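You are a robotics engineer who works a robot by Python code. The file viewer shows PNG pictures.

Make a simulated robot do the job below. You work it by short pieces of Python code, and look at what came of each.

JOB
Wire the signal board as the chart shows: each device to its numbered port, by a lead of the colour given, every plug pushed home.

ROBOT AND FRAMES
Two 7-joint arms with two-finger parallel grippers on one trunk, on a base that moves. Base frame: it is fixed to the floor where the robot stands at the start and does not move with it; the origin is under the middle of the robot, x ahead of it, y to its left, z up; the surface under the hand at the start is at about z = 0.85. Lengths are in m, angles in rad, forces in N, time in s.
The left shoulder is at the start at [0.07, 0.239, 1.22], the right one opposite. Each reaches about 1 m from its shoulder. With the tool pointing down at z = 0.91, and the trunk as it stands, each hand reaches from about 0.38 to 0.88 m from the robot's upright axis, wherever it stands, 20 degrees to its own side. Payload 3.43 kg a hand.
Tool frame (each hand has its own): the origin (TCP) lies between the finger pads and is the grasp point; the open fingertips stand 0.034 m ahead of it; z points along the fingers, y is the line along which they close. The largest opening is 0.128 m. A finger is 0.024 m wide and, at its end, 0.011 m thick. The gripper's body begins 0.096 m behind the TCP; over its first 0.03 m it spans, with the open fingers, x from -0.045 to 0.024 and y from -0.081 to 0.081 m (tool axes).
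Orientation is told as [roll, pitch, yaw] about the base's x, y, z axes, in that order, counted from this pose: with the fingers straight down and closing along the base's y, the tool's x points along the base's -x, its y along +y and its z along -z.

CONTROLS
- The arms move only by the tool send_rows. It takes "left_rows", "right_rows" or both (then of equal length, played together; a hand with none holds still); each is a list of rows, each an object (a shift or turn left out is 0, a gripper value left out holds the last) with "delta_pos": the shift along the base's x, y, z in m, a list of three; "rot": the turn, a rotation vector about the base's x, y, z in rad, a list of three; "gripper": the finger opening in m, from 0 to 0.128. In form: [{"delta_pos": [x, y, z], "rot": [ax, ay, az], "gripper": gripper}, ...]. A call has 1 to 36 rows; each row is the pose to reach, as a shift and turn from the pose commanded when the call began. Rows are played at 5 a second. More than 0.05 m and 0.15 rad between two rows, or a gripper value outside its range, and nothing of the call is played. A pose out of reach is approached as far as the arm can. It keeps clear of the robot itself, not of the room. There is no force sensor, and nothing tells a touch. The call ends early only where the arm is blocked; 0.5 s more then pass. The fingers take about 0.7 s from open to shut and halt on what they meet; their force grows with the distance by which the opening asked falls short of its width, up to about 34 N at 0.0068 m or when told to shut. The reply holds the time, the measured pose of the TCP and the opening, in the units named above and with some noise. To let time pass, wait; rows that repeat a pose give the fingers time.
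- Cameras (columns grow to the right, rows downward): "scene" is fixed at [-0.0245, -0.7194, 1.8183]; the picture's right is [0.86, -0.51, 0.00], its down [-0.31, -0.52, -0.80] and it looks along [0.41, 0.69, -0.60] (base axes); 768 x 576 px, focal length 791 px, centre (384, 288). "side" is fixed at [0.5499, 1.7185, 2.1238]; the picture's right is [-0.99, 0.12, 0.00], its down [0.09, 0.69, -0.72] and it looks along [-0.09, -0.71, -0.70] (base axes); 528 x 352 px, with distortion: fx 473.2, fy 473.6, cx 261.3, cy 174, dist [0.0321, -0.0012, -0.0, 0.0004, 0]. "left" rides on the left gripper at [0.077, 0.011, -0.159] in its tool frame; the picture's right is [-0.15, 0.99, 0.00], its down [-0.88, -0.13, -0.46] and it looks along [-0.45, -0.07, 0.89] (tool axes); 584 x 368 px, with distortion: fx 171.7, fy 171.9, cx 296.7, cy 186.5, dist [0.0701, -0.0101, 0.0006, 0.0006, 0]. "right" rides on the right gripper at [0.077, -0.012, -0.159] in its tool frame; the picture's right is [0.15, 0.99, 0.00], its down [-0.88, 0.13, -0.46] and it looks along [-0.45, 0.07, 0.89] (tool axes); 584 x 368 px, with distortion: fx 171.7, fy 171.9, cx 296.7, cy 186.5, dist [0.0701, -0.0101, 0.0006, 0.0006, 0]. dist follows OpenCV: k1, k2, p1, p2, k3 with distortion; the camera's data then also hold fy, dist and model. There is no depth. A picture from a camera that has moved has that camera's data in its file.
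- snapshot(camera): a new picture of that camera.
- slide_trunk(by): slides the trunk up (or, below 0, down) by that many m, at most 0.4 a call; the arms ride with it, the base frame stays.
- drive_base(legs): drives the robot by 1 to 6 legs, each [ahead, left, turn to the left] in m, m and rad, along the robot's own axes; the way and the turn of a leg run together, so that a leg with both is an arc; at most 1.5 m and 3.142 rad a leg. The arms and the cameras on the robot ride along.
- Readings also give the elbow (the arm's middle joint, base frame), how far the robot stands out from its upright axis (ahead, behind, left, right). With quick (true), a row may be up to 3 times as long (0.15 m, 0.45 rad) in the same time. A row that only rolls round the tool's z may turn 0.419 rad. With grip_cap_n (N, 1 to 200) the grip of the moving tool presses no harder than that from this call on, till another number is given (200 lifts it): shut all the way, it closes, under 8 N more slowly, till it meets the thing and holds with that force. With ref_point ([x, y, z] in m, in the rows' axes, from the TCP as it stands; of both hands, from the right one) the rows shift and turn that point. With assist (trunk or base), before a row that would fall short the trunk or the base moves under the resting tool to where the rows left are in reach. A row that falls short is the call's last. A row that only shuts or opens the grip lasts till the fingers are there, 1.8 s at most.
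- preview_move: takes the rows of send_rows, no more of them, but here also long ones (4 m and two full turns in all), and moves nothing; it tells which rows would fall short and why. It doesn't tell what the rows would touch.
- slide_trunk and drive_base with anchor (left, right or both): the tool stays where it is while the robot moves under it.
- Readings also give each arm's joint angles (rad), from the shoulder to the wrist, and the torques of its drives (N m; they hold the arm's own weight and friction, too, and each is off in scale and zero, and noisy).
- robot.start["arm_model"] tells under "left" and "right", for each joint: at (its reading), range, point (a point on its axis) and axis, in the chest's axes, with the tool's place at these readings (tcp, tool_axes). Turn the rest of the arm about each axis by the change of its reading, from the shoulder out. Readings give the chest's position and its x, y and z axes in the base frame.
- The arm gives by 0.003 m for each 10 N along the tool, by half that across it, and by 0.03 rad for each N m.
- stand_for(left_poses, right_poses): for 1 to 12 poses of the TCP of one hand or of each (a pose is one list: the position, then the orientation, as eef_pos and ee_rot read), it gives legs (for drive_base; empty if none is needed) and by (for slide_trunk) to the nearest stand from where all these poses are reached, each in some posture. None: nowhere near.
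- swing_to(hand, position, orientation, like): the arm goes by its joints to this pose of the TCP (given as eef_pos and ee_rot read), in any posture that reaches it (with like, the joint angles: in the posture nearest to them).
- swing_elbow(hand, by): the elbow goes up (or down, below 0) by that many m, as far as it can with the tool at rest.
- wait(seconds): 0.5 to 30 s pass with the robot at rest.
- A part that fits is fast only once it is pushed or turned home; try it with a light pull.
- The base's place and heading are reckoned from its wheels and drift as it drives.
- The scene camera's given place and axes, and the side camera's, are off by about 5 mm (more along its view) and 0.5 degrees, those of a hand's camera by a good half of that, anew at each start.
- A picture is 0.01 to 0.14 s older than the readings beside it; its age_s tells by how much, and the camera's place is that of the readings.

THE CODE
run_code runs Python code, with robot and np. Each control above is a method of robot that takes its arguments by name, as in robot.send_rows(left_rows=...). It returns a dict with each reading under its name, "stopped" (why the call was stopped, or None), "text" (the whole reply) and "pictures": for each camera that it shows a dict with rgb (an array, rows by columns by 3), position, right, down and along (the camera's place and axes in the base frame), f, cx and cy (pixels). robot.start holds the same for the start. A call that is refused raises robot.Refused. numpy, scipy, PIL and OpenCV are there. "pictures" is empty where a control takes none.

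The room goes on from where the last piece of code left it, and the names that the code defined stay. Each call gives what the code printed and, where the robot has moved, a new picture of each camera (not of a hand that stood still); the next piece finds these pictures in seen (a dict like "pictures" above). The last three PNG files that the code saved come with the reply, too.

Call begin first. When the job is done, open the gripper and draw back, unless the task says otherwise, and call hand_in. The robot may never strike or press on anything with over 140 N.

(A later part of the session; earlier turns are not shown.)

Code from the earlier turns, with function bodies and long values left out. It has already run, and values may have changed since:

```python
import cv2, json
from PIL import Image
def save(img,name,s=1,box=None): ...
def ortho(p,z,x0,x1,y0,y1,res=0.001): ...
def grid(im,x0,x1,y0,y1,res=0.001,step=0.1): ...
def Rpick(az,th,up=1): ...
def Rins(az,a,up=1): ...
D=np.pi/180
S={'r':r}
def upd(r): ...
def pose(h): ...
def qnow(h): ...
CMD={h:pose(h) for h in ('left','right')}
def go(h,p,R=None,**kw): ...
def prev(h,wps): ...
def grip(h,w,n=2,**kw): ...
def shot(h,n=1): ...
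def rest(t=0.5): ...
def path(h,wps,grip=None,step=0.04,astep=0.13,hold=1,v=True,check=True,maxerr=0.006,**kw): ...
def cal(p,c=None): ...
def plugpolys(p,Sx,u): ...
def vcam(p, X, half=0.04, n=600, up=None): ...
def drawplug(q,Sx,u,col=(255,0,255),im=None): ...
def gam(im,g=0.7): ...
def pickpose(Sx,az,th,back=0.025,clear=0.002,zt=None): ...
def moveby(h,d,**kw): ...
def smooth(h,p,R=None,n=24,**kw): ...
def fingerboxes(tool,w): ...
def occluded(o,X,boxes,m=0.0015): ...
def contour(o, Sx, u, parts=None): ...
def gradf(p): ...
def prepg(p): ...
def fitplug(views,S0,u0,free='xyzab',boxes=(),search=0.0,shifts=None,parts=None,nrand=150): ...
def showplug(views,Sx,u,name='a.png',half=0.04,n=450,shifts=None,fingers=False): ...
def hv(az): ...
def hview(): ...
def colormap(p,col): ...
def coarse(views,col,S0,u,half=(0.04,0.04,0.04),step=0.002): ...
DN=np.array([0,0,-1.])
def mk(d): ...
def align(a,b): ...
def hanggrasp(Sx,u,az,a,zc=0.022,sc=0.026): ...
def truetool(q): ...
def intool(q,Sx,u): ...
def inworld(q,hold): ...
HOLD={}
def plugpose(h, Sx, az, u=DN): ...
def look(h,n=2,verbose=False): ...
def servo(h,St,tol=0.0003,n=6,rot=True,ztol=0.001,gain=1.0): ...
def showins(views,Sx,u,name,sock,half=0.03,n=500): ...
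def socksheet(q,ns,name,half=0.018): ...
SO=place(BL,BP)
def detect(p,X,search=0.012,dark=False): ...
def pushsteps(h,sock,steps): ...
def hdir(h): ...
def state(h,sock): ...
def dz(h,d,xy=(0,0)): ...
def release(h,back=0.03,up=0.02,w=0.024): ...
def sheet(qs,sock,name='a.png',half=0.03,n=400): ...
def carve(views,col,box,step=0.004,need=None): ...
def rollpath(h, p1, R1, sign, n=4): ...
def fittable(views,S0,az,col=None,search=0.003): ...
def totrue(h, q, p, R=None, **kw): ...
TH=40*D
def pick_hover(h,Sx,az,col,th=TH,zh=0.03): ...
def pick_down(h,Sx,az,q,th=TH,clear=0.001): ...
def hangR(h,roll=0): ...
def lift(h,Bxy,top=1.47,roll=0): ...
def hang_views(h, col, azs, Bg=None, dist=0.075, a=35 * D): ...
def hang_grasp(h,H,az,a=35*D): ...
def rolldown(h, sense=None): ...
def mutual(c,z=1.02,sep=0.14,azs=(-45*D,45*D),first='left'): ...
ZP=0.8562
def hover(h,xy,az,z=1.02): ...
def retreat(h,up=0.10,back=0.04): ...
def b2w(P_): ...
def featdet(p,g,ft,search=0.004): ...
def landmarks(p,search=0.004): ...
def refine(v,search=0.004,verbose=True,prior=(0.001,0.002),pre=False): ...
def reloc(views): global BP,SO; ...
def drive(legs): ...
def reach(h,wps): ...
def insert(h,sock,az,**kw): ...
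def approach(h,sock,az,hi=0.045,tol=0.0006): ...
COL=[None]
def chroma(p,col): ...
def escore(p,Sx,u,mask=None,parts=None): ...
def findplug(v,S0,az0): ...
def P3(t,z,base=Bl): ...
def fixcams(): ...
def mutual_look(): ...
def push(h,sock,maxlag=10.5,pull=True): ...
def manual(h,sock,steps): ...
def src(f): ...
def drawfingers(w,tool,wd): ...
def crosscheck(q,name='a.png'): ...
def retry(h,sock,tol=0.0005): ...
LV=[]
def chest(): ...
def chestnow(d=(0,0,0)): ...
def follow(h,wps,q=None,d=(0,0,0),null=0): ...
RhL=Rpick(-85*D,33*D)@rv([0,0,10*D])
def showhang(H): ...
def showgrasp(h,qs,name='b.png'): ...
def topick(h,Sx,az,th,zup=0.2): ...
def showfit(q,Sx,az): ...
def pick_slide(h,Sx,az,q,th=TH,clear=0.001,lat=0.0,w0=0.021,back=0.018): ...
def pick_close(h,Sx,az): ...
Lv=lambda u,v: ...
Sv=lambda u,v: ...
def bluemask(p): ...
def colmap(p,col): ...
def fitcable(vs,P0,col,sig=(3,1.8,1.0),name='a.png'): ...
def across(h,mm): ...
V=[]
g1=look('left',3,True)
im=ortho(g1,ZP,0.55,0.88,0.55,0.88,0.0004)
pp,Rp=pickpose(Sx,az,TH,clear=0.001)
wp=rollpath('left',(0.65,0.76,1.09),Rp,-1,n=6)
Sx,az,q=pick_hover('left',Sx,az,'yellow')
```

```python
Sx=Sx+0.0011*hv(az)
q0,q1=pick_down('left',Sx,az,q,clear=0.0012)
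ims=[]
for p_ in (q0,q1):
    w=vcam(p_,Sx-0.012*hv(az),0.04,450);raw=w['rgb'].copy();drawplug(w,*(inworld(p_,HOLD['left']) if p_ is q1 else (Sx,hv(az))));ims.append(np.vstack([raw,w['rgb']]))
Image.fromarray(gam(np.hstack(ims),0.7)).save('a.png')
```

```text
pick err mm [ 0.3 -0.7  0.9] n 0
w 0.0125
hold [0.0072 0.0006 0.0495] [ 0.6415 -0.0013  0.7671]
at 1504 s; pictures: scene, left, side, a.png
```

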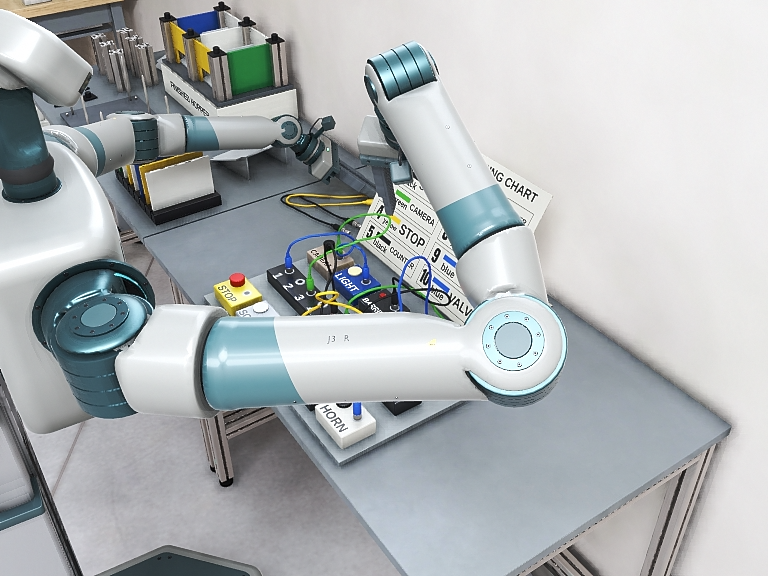

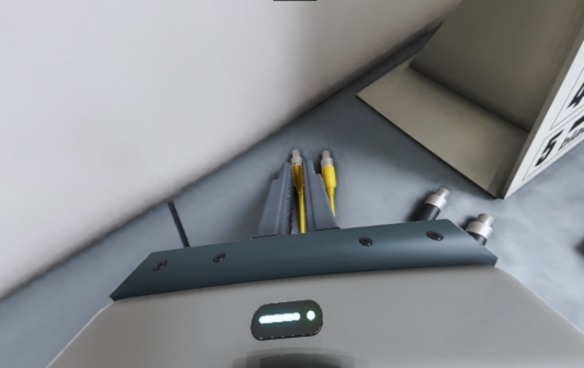

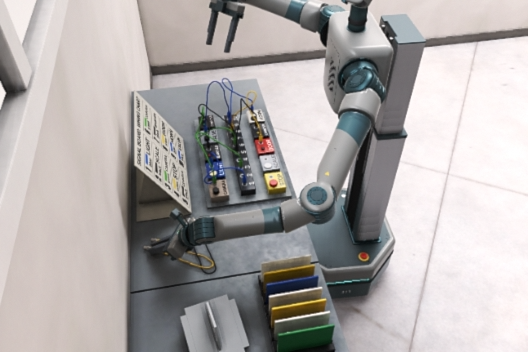

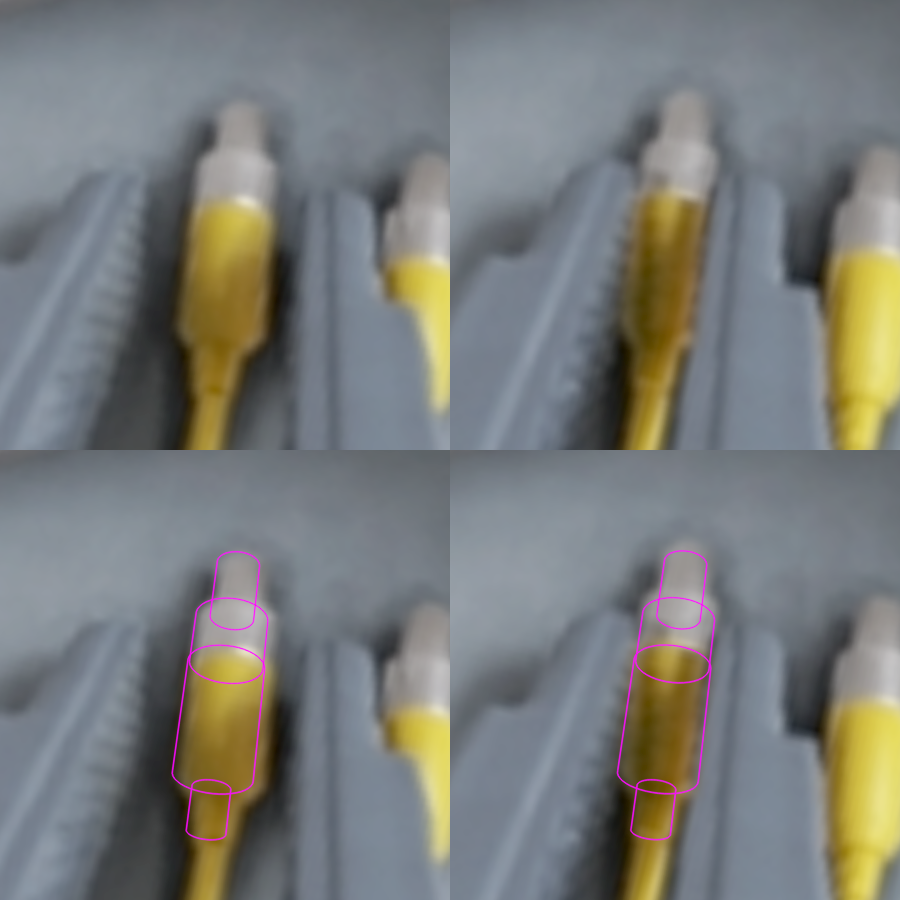

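```python
s_,u_=HOLD['left'];HOLD['left']=(s_+0.0008*u_,u_)
h='left';A=[]
moveby(h,[0,0,0.03],step=0.01,v=False)
for p_,a_,st in [((0.70,0.78,1.02),-30,0.02),((0.64,0.81,1.10),-35,0.012),((0.63,0.81,1.16),-40,0.008)]:
    go(h,p_,Rpick(a_*D,TH),step=st,v=False);rest();A.append(shot('side',2))
print(qnow(h))
def strip(A,box,s,name='a.png'): Image.fromarray(np.hstack([cv2.resize(a['rgb'][box[1]:box[3],box[0]:box[2]],None,fx=s,fy=s,interpolation=cv2.INTER_CUBIC) for a in A])).save(name)
strip(A,(125,150,245,290),4.4)
s1=shot('scene',1);save(s1['rgb'],'b.png',4,(230,60,430,270))
```

```text
[ 1.206  1.328 -0.876  1.361  1.981 -1.211  2.402]
at 1513 s; pictures: scene, left, side, a.png, b.png
```

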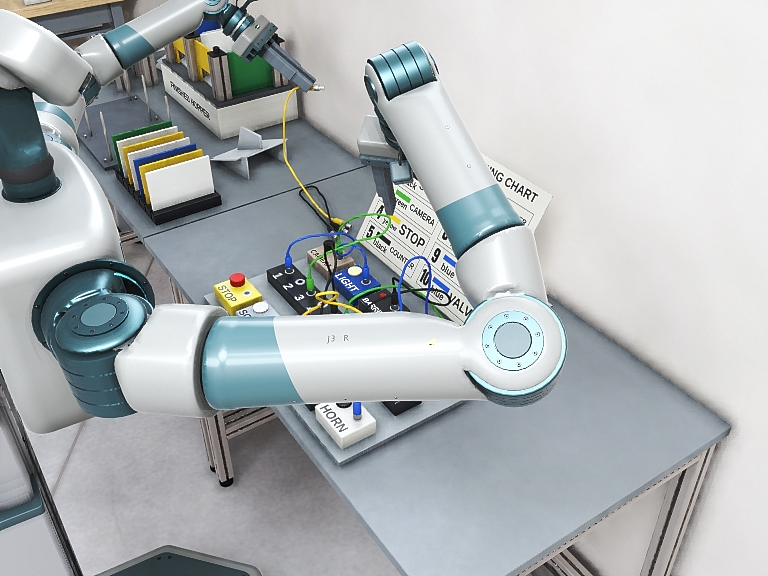

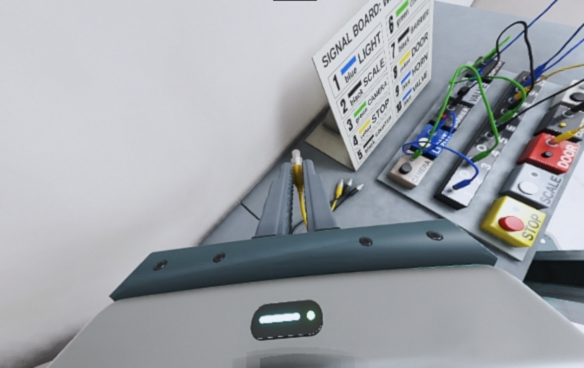

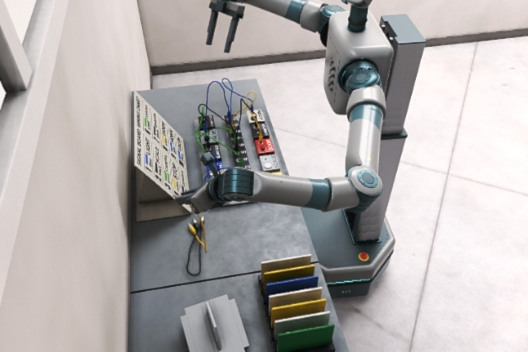

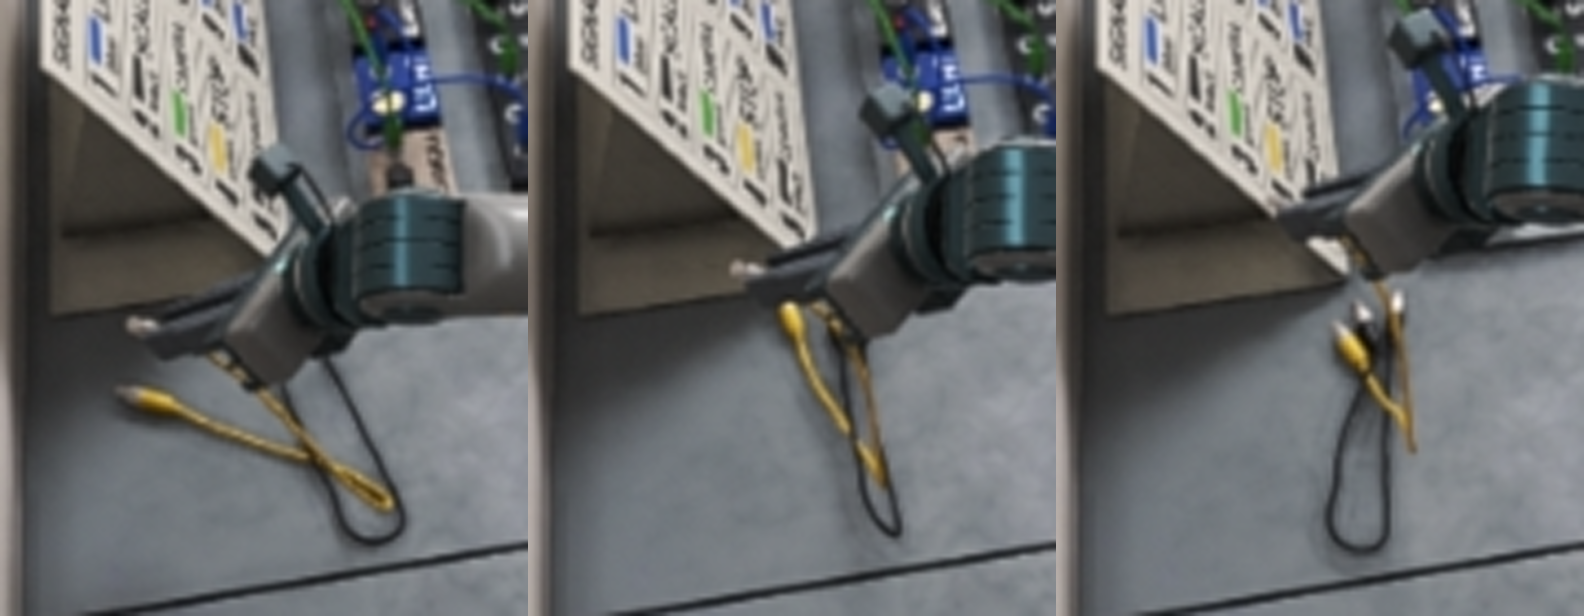

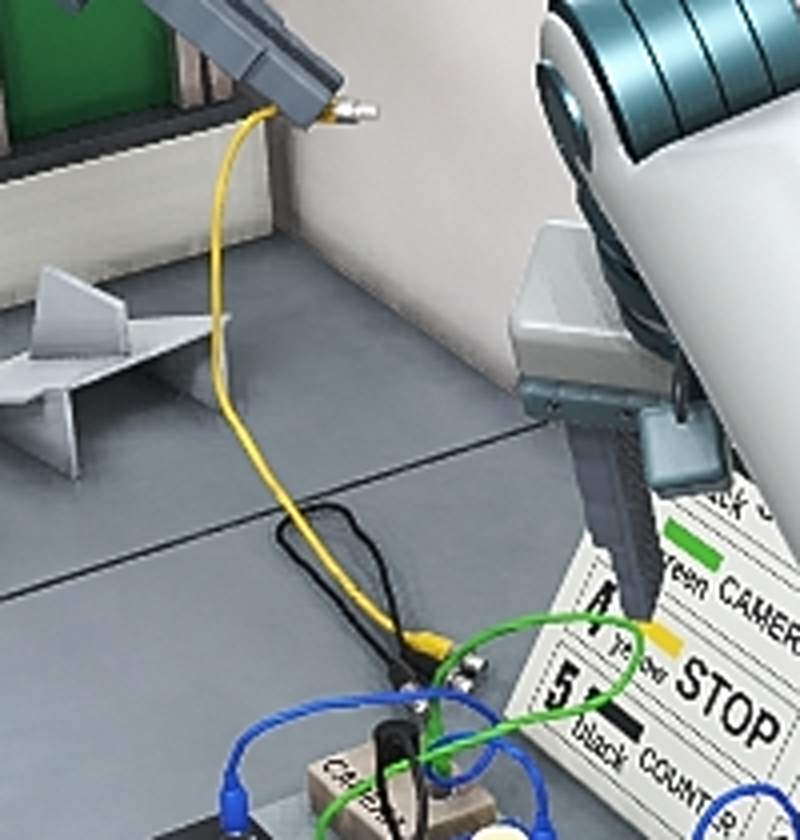

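```python
A=[]
for p_,a_,st in [((0.635,0.78,1.21),-45,0.008),((0.645,0.75,1.25),-52,0.007),((0.65,0.72,1.28),-60,0.005),((0.655,0.70,1.31),-70,0.005),((0.655,0.68,1.345),-78,0.005)]:
    go(h,p_,Rpick(a_*D,38*D),step=st,astep=0.05,v=False);rest();A.append(shot('side',2))
print(qnow(h))
strip(A[1:],(155,170,235,290),4.8)
s1=shot('scene',1);save(s1['rgb'],'b.png',4,(230,60,430,270))
```

```text
[ 1.717  0.848 -0.876  0.806  2.014 -1.922  2.094]
at 1527 s; pictures: scene, left, side, a.png, b.png
```

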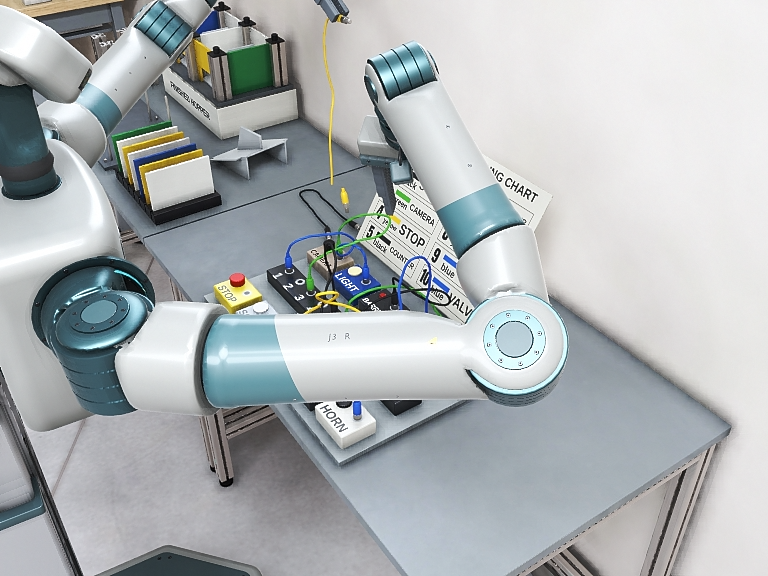

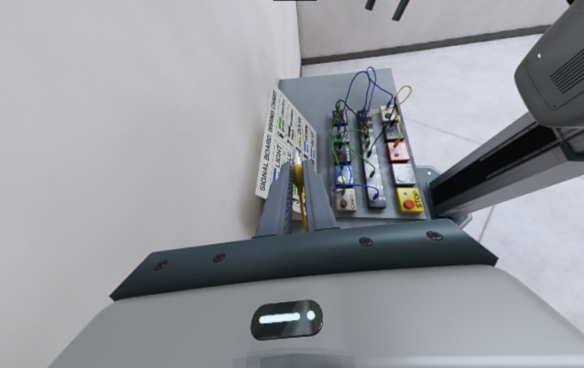

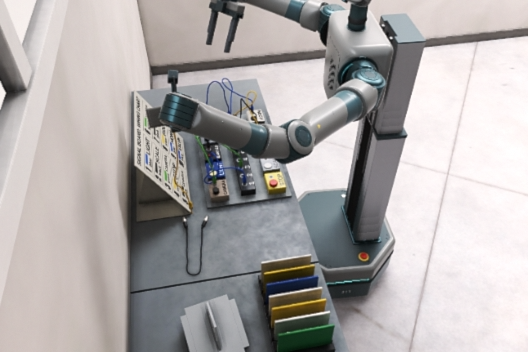

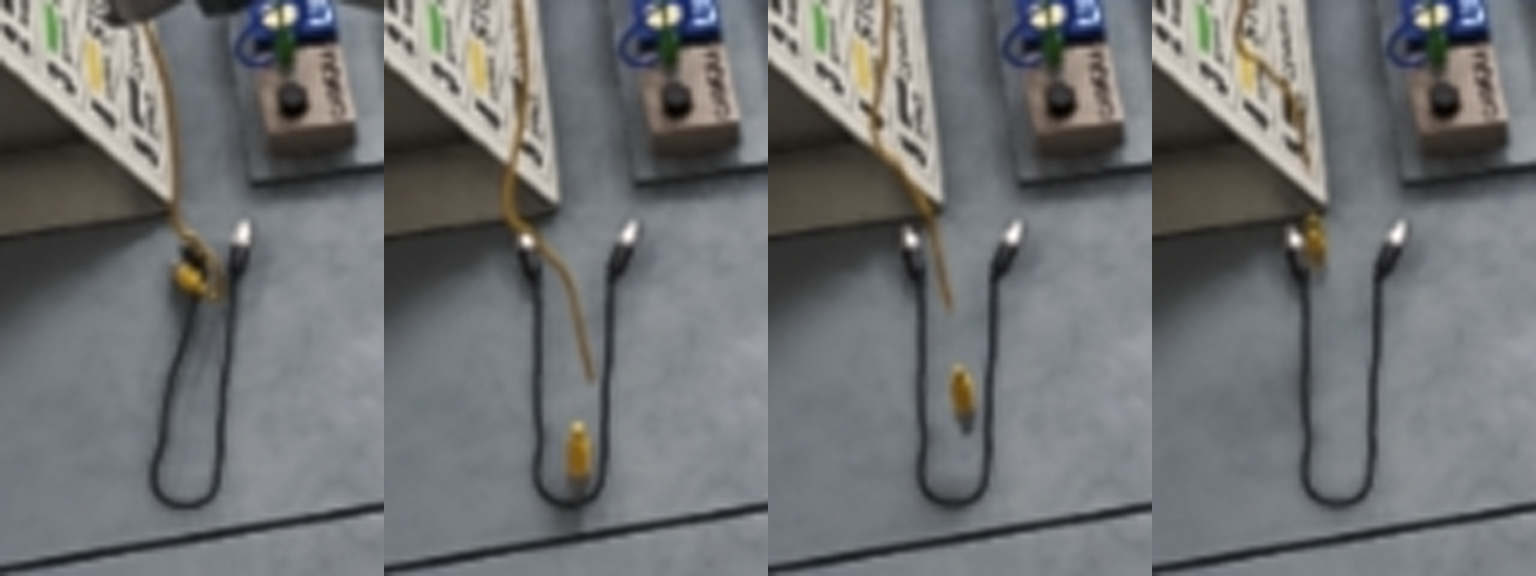

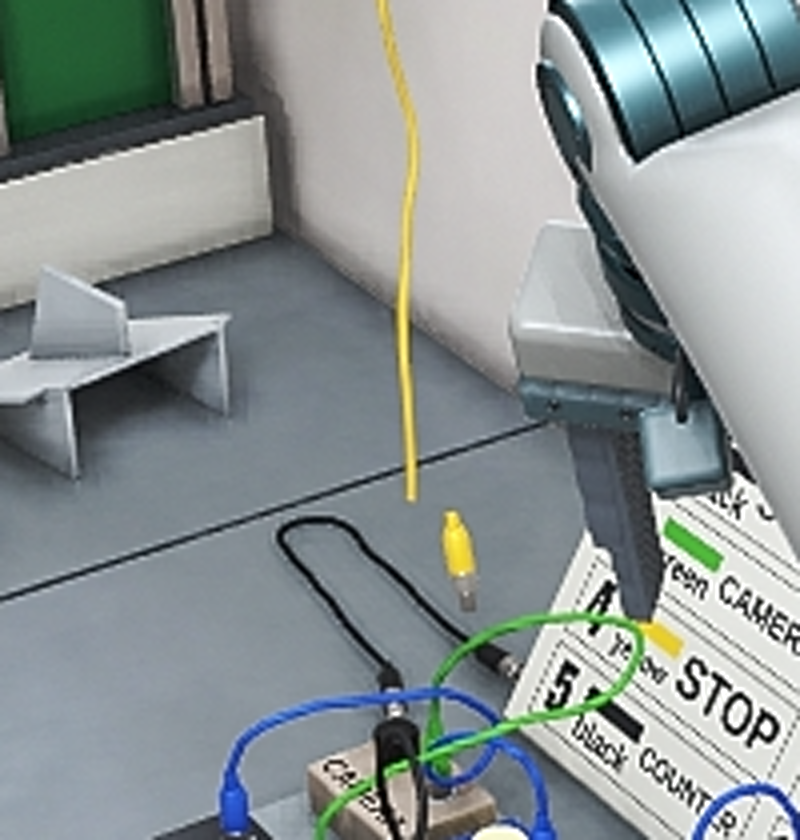

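```python
smooth('left',(0.58,0.62,1.47),RhL,n=14)
smooth('left',(0.54,0.56,1.55),RhL,n=14)
drive([[-0.14,0.0,0]])
V=[shot('right',2)]
for p_,az_,a in [((0.36,0.25,1.18),45*D,25*D),((0.35,0.36,1.15),30*D,30*D),((0.36,0.38,1.15),70*D,30*D)]:
    R_=Rins(az_,a);ok=reach('right',[(p_,R_)]);print(ok)
    if ok:
        smooth('right',p_,R_,n=10,v=False,grip=0.08);rest(0.5);V.append(shot('right',2))
reloc(V)
print(pose('left')[0],SO['p4'],SO['STOP'])
sd=shot('side',2);save(sd['rgb'],'a.png',3,(130,0,400,300))
```

```text
left at [0.5816 0.6175 1.4712] err mm [ 1.6 -2.5  1.2] rot [-0.004  0.002  0.002] w 0.0125 q [ 1.88  0.83 -0.86  0.93  2.22 -1.97  2.17]
left at [0.5395 0.5597 1.5491] err mm [-0.5 -0.3 -0.9] rot [-0.004  0.002  0.002] w 0.0125 q [ 1.99  0.77 -0.83  1.01  2.26 -1.94  2.4 ]
[-0.1677, 0.2327, -0.001] []
True
True
True
reloc [15, 23, 21, 19] [-1.1  0.5 -0.2 -0.4]
reloc [15, 23, 21, 19] [-0.  -0.  -0.1  0. ]
[0.4007 0.5576 1.5507] [0.4618 0.3784 0.8912] [0.35   0.4837 0.8913]
at 1552 s; pictures: scene, right, left, side, a.png
```

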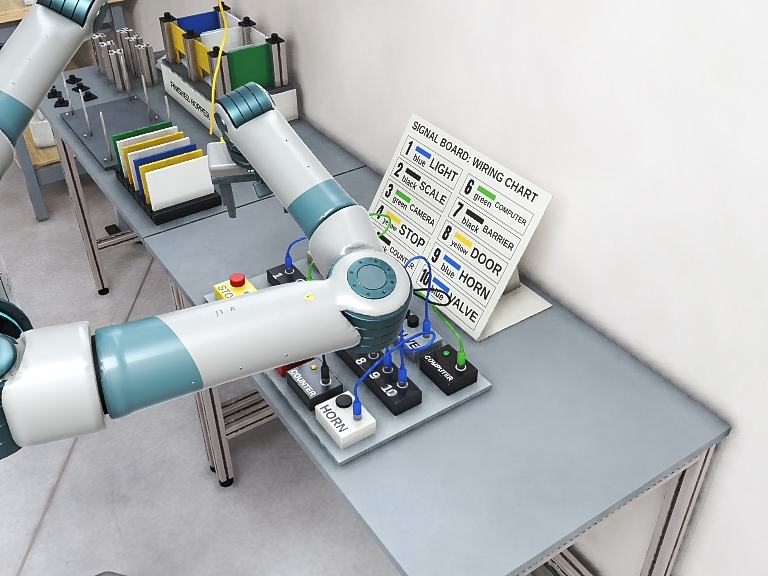

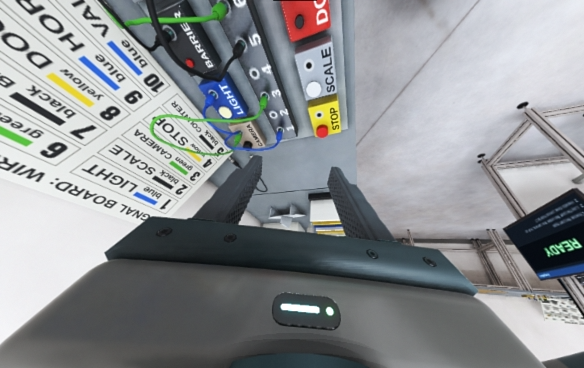

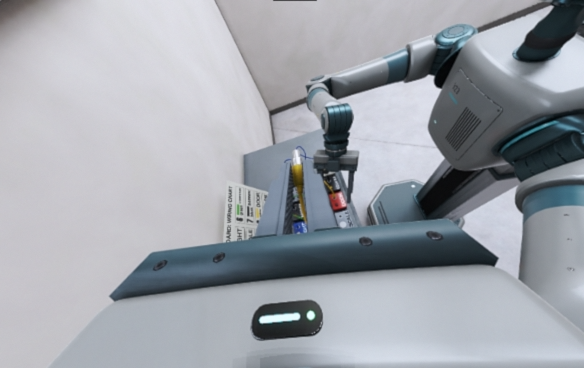

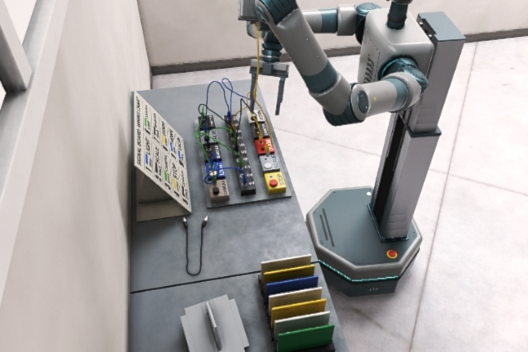

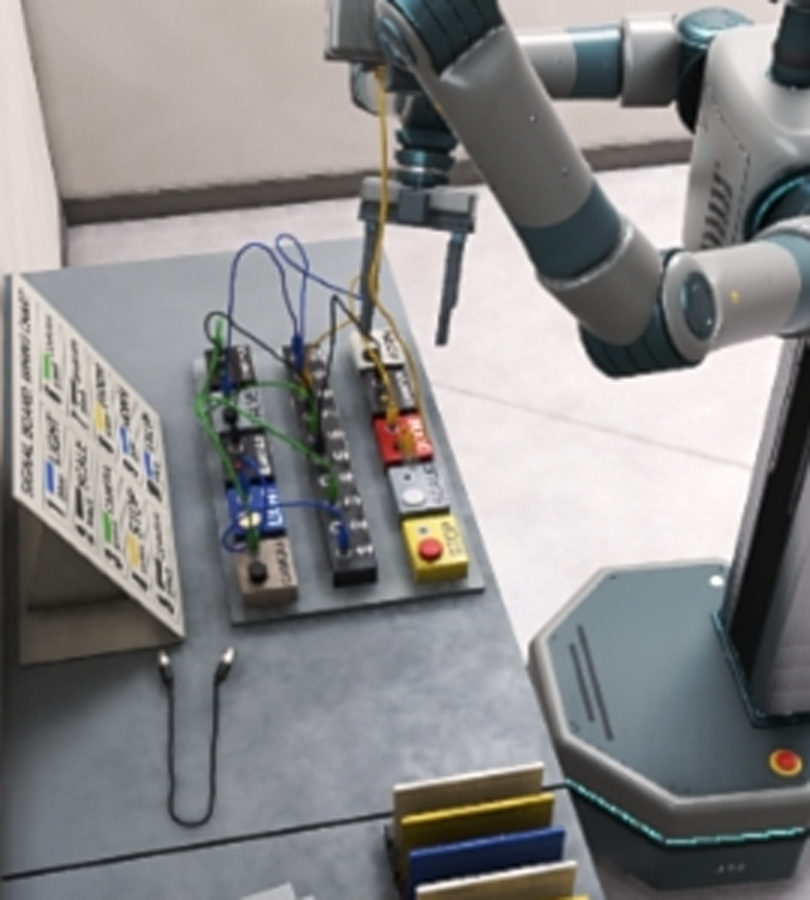

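```python
rest(8)
smooth('left',(0.39,0.445,1.55),RhL,n=20)
COL[0]='yellow'
H=hang_views('right','yellow',[85*D,35*D]);showhang(H)
```

```text
left at [0.3913 0.4439 1.5486] err mm [ 1.3 -1.1 -1.4] rot [-0.002  0.001 -0.   ] w 0.0125 q [ 1.95  0.7  -0.82  1.26  2.25 -1.72  2.59]
refine n 14 c [ 1.5 -0.4 -0.6  0.   0.2 -1.2] rms 0.9
refine n 19 c [ 0.5  0.1  0.1  1.2  1.5 -2.1] rms 0.8
hang [0.3934 0.4586 1.1193] [-0.212  -0.3454 -0.9142] coarse 0.57 offset [ 0.0018  0.0148 -0.4289]
at 1587 s; pictures: scene, right, left, side, a.png
```

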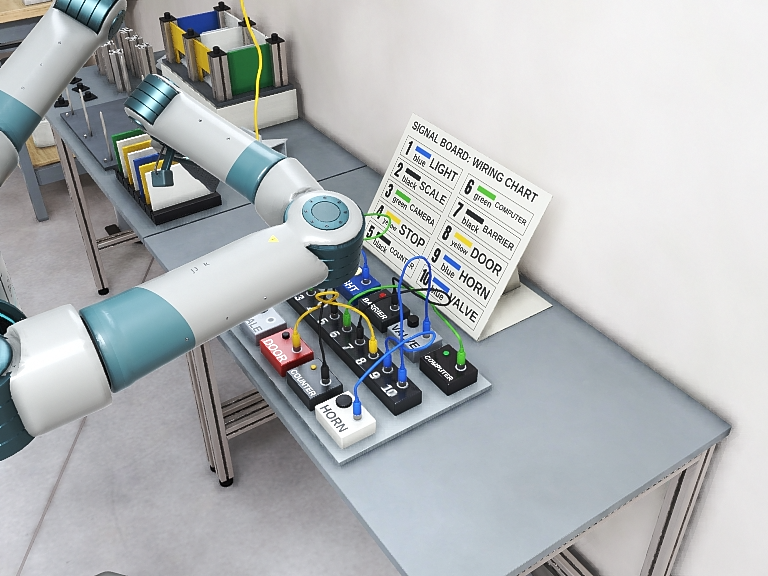

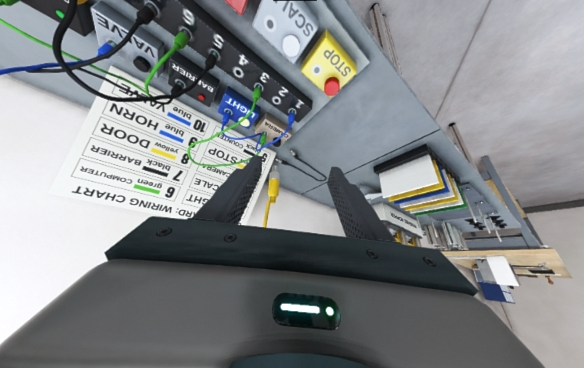

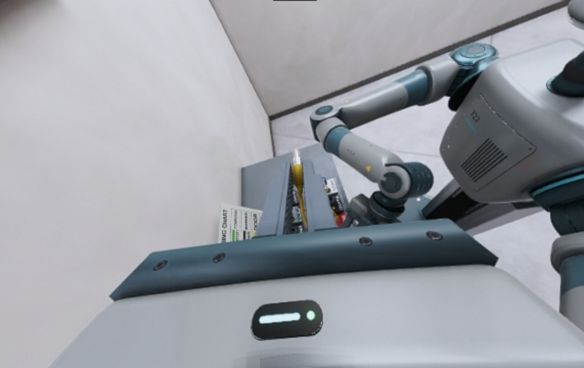

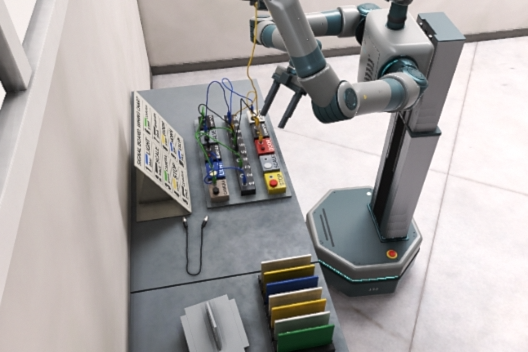

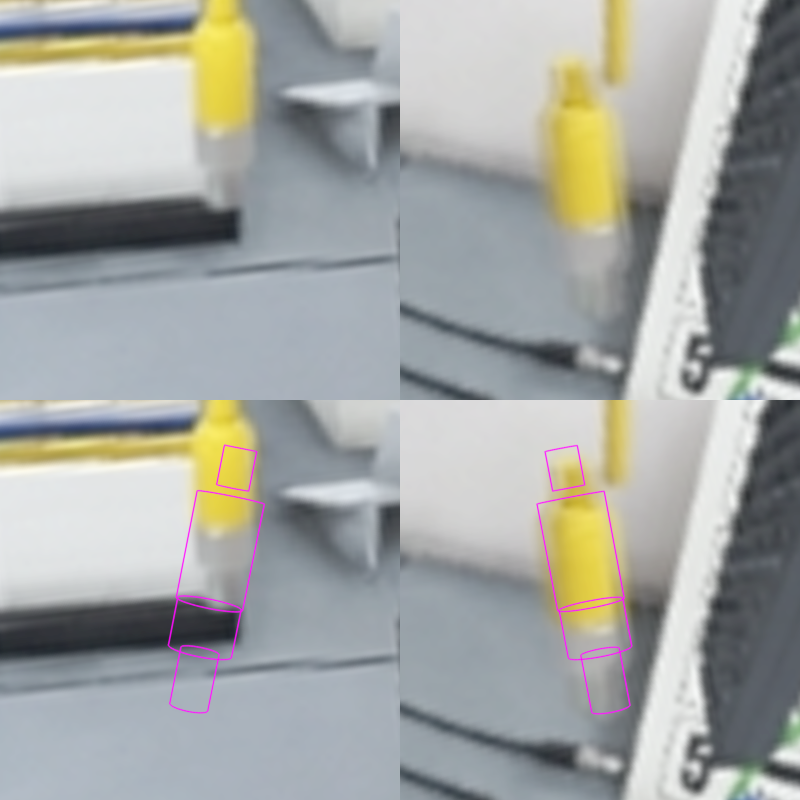

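```python
def track(h,col,Bg,n=5):
    out=[]
    for i in range(n):
        rest(0.5);p=cal(shot(h,1));w=vcam(p,Bg+[0,0,0.022],0.05,200);im=w['rgb'].astype(float)
        m={'yellow':(im[...,0]+im[...,1])/2-im[...,2]>90,'black':im.max(2)<50}[col]
        m=cv2.erode(m.astype(np.uint8),np.ones((13,13),np.uint8));ys,xs=np.nonzero(m)
        out.append((xs.mean()*0.5,ys.mean()*0.5) if len(xs) else (np.nan,np.nan))
    return np.array(out).round(1)
Bg=pose('left')[0]+[0.005,0.042,-0.433]
print(track('right','yellow',Bg).T)
rest(25)
print(track('right','yellow',Bg).T)
```

```text
[[51.8 65.2 30.4 79.6 31.3]
 [50.7 55.2 45.8 56.7 46.4]]
[[31.8 71.  43.5 48.9 69.5]
 [42.8 58.3 48.7 50.4 57.8]]
at 1621 s; pictures: scene, side
```

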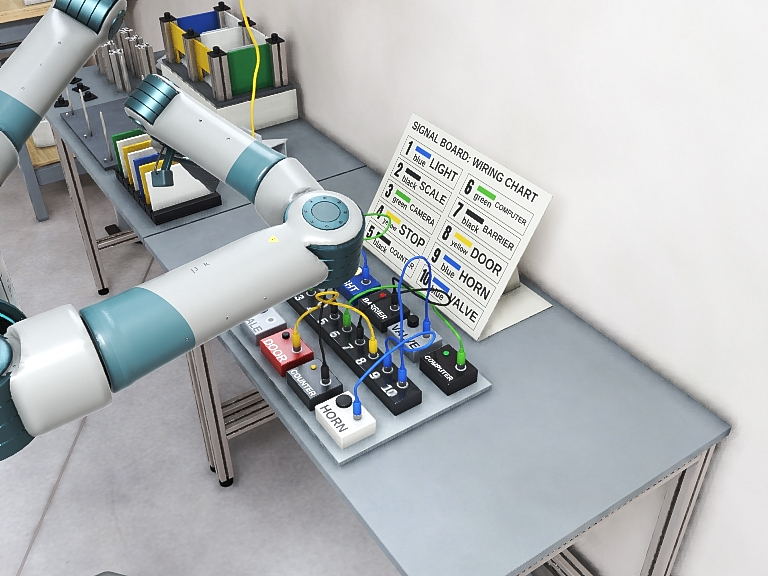

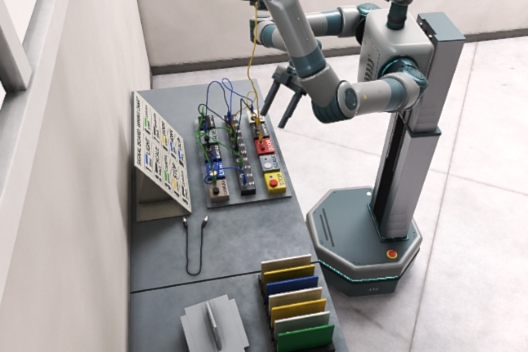

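```python
def calm(h,Bg,az,col,wmin=0.016):
    pg,Rg=hanggrasp(Bg,DN,az,35*D);off=CMD[h][0]-pose(h)[0]
    smooth(h,pg+off-0.06*hv(az),Rg,n=8,grip=0.10,v=False)
    smooth(h,pg+off+0.004*hv(az),Rg,n=8,v=False)
    ws=list(np.arange(0.095,0.03,-0.005))+[0.03]*3+[0.026]*3+[0.022]*3+[0.019]*3+[wmin]*8
    upd(robot.send_rows(**{h+'_rows':[{'gripper':float(w)} for w in ws]}));rest(3)
    print('w',S['r'][h+'_width']);a=shot(h,1)
    upd(robot.send_rows(**{h+'_rows':[{'gripper':float(w)} for w in np.repeat(np.arange(wmin+0.0035,0.05,0.0035),2)]}));rest(1)
    print(track(h,col,Bg).T);return a
a=calm('right',Bg,20*D,'yellow');save(a['rgb'],'a.png',2)
```

```text
w 0.0157
[[54.2 54.1 54.2 54.2 54.1]
 [52.6 52.6 52.5 52.5 52.4]]
at 1646 s; pictures: scene, right, side, a.png
```

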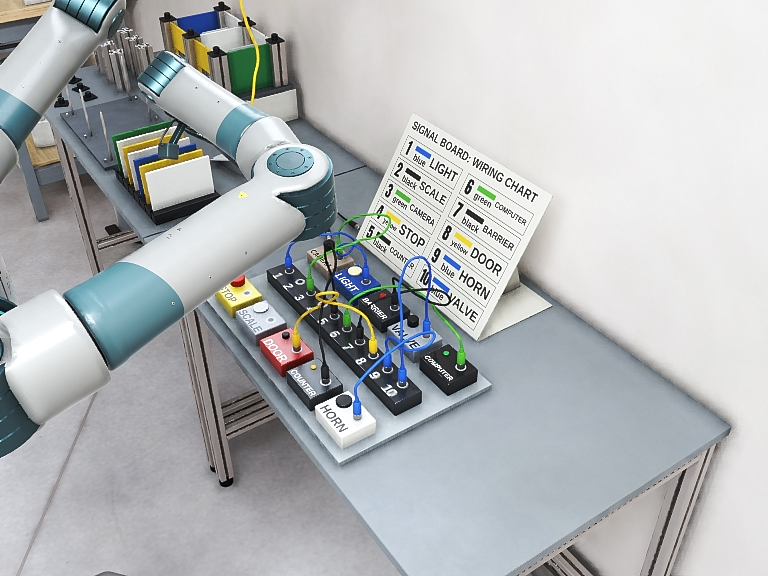

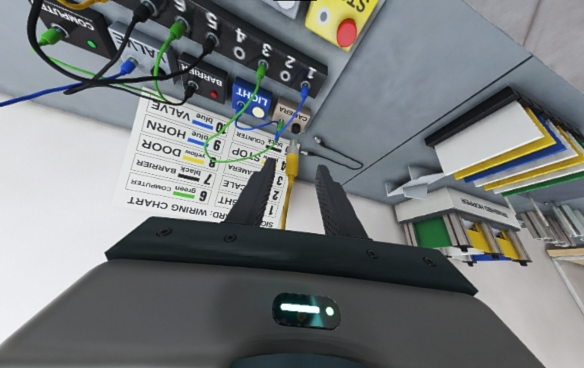

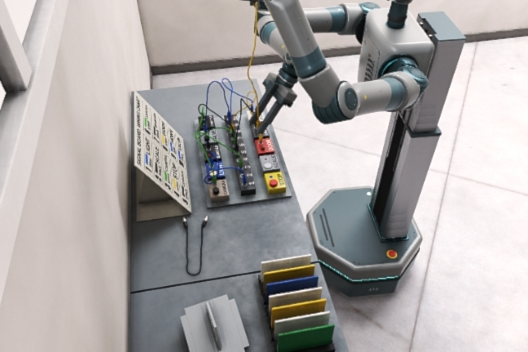

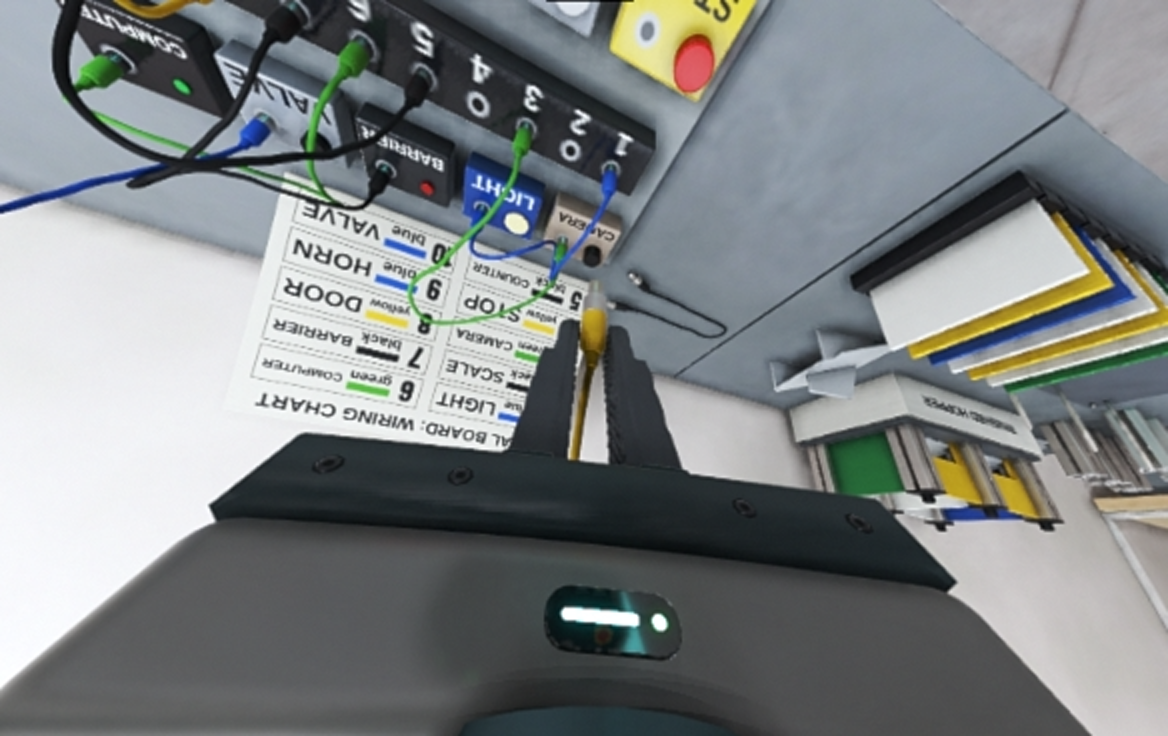

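```python
grip('right',0.08,3)
smooth('right',CMD['right'][0]-0.075*hv(20*D),None,n=10,v=False)
H=hang_views('right','yellow',[35*D,85*D]);showhang(H)
```

```text
refine n 19 c [ 1.4 -0.6  0.3  1.2  1.4 -2.1] rms 0.8
refine n 14 c [ 1.  -0.9 -0.4 -0.3 -0.1 -1.3] rms 0.7
hang [0.3941 0.4801 1.1156] [-0.0129 -0.0748 -0.9971] coarse 0.98 offset [ 0.0048  0.0365 -0.4349]
at 1668 s; pictures: scene, right, side, a.png
```

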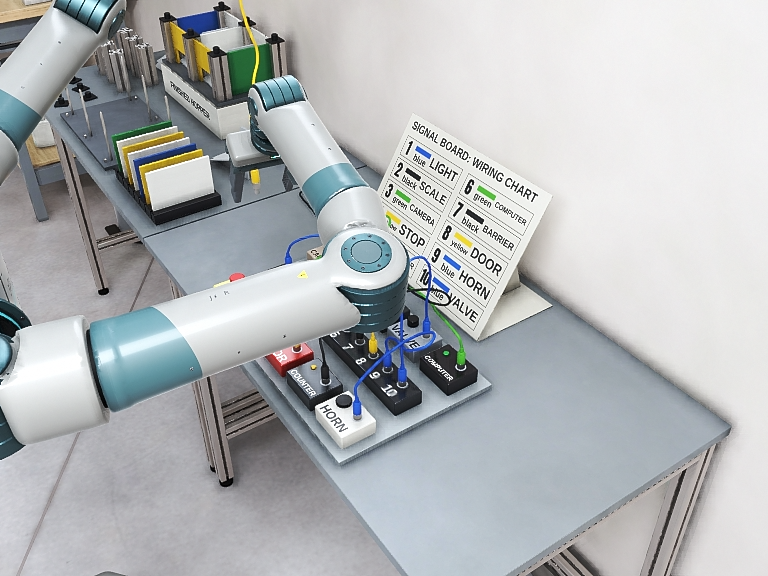

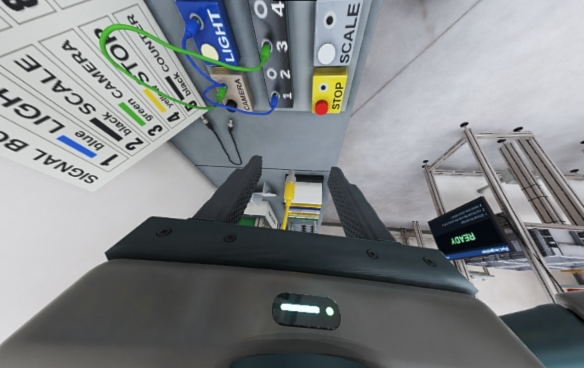

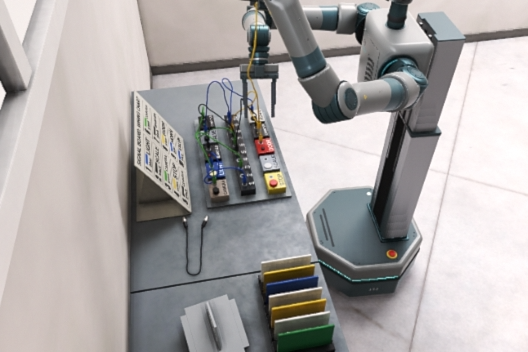

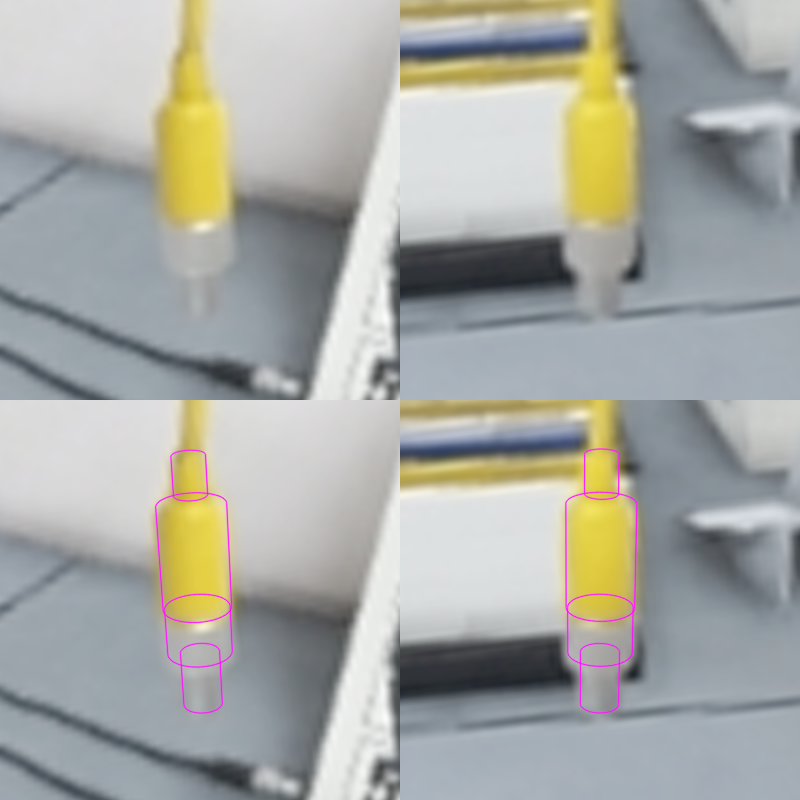

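```python
q0,q1=hang_grasp('right',H,50*D);showgrasp('right',(q0,q1))
assert 0.011<S['r']['right_width']<0.014
rolldown('left')
COL[0]=None
q=mutual((0.40,0.49),z=1.05,first='right');crosscheck(q,'c.png')
```

```text
refine n 11 c [-0.2 -0.4 -0.1  0.3  1.1 -1.7] rms 1.1
in tool [0.0155 0.0009 0.0431] [ 0.5728 -0.0071  0.8197] refit mm [ 0.   0.2 -0.2]
w 0.0126
left at [0.4273 0.6345 1.2807] err mm [ 1.2 -1.5  0.3] rot [ 0.001 -0.001  0.005] w 0.0125 q [ 1.46  1.04 -0.75  1.45  2.02 -1.84 -0.77]
refine n 14 c [ 1.   0.1 -1.2  1.   0.1 -1. ] rms 0.6
refine n 16 c [ 0.4 -0.6 -0.5  1.2  1.4 -0.6] rms 0.9
left fit minus hold (tool mm) [ 0.3  1.  -1.8]
right fit minus hold (tool mm) [ 0.4  0.1 -0.6]
at 1688 s; pictures: scene, right, left, side, b.png, a.png, c.png
```

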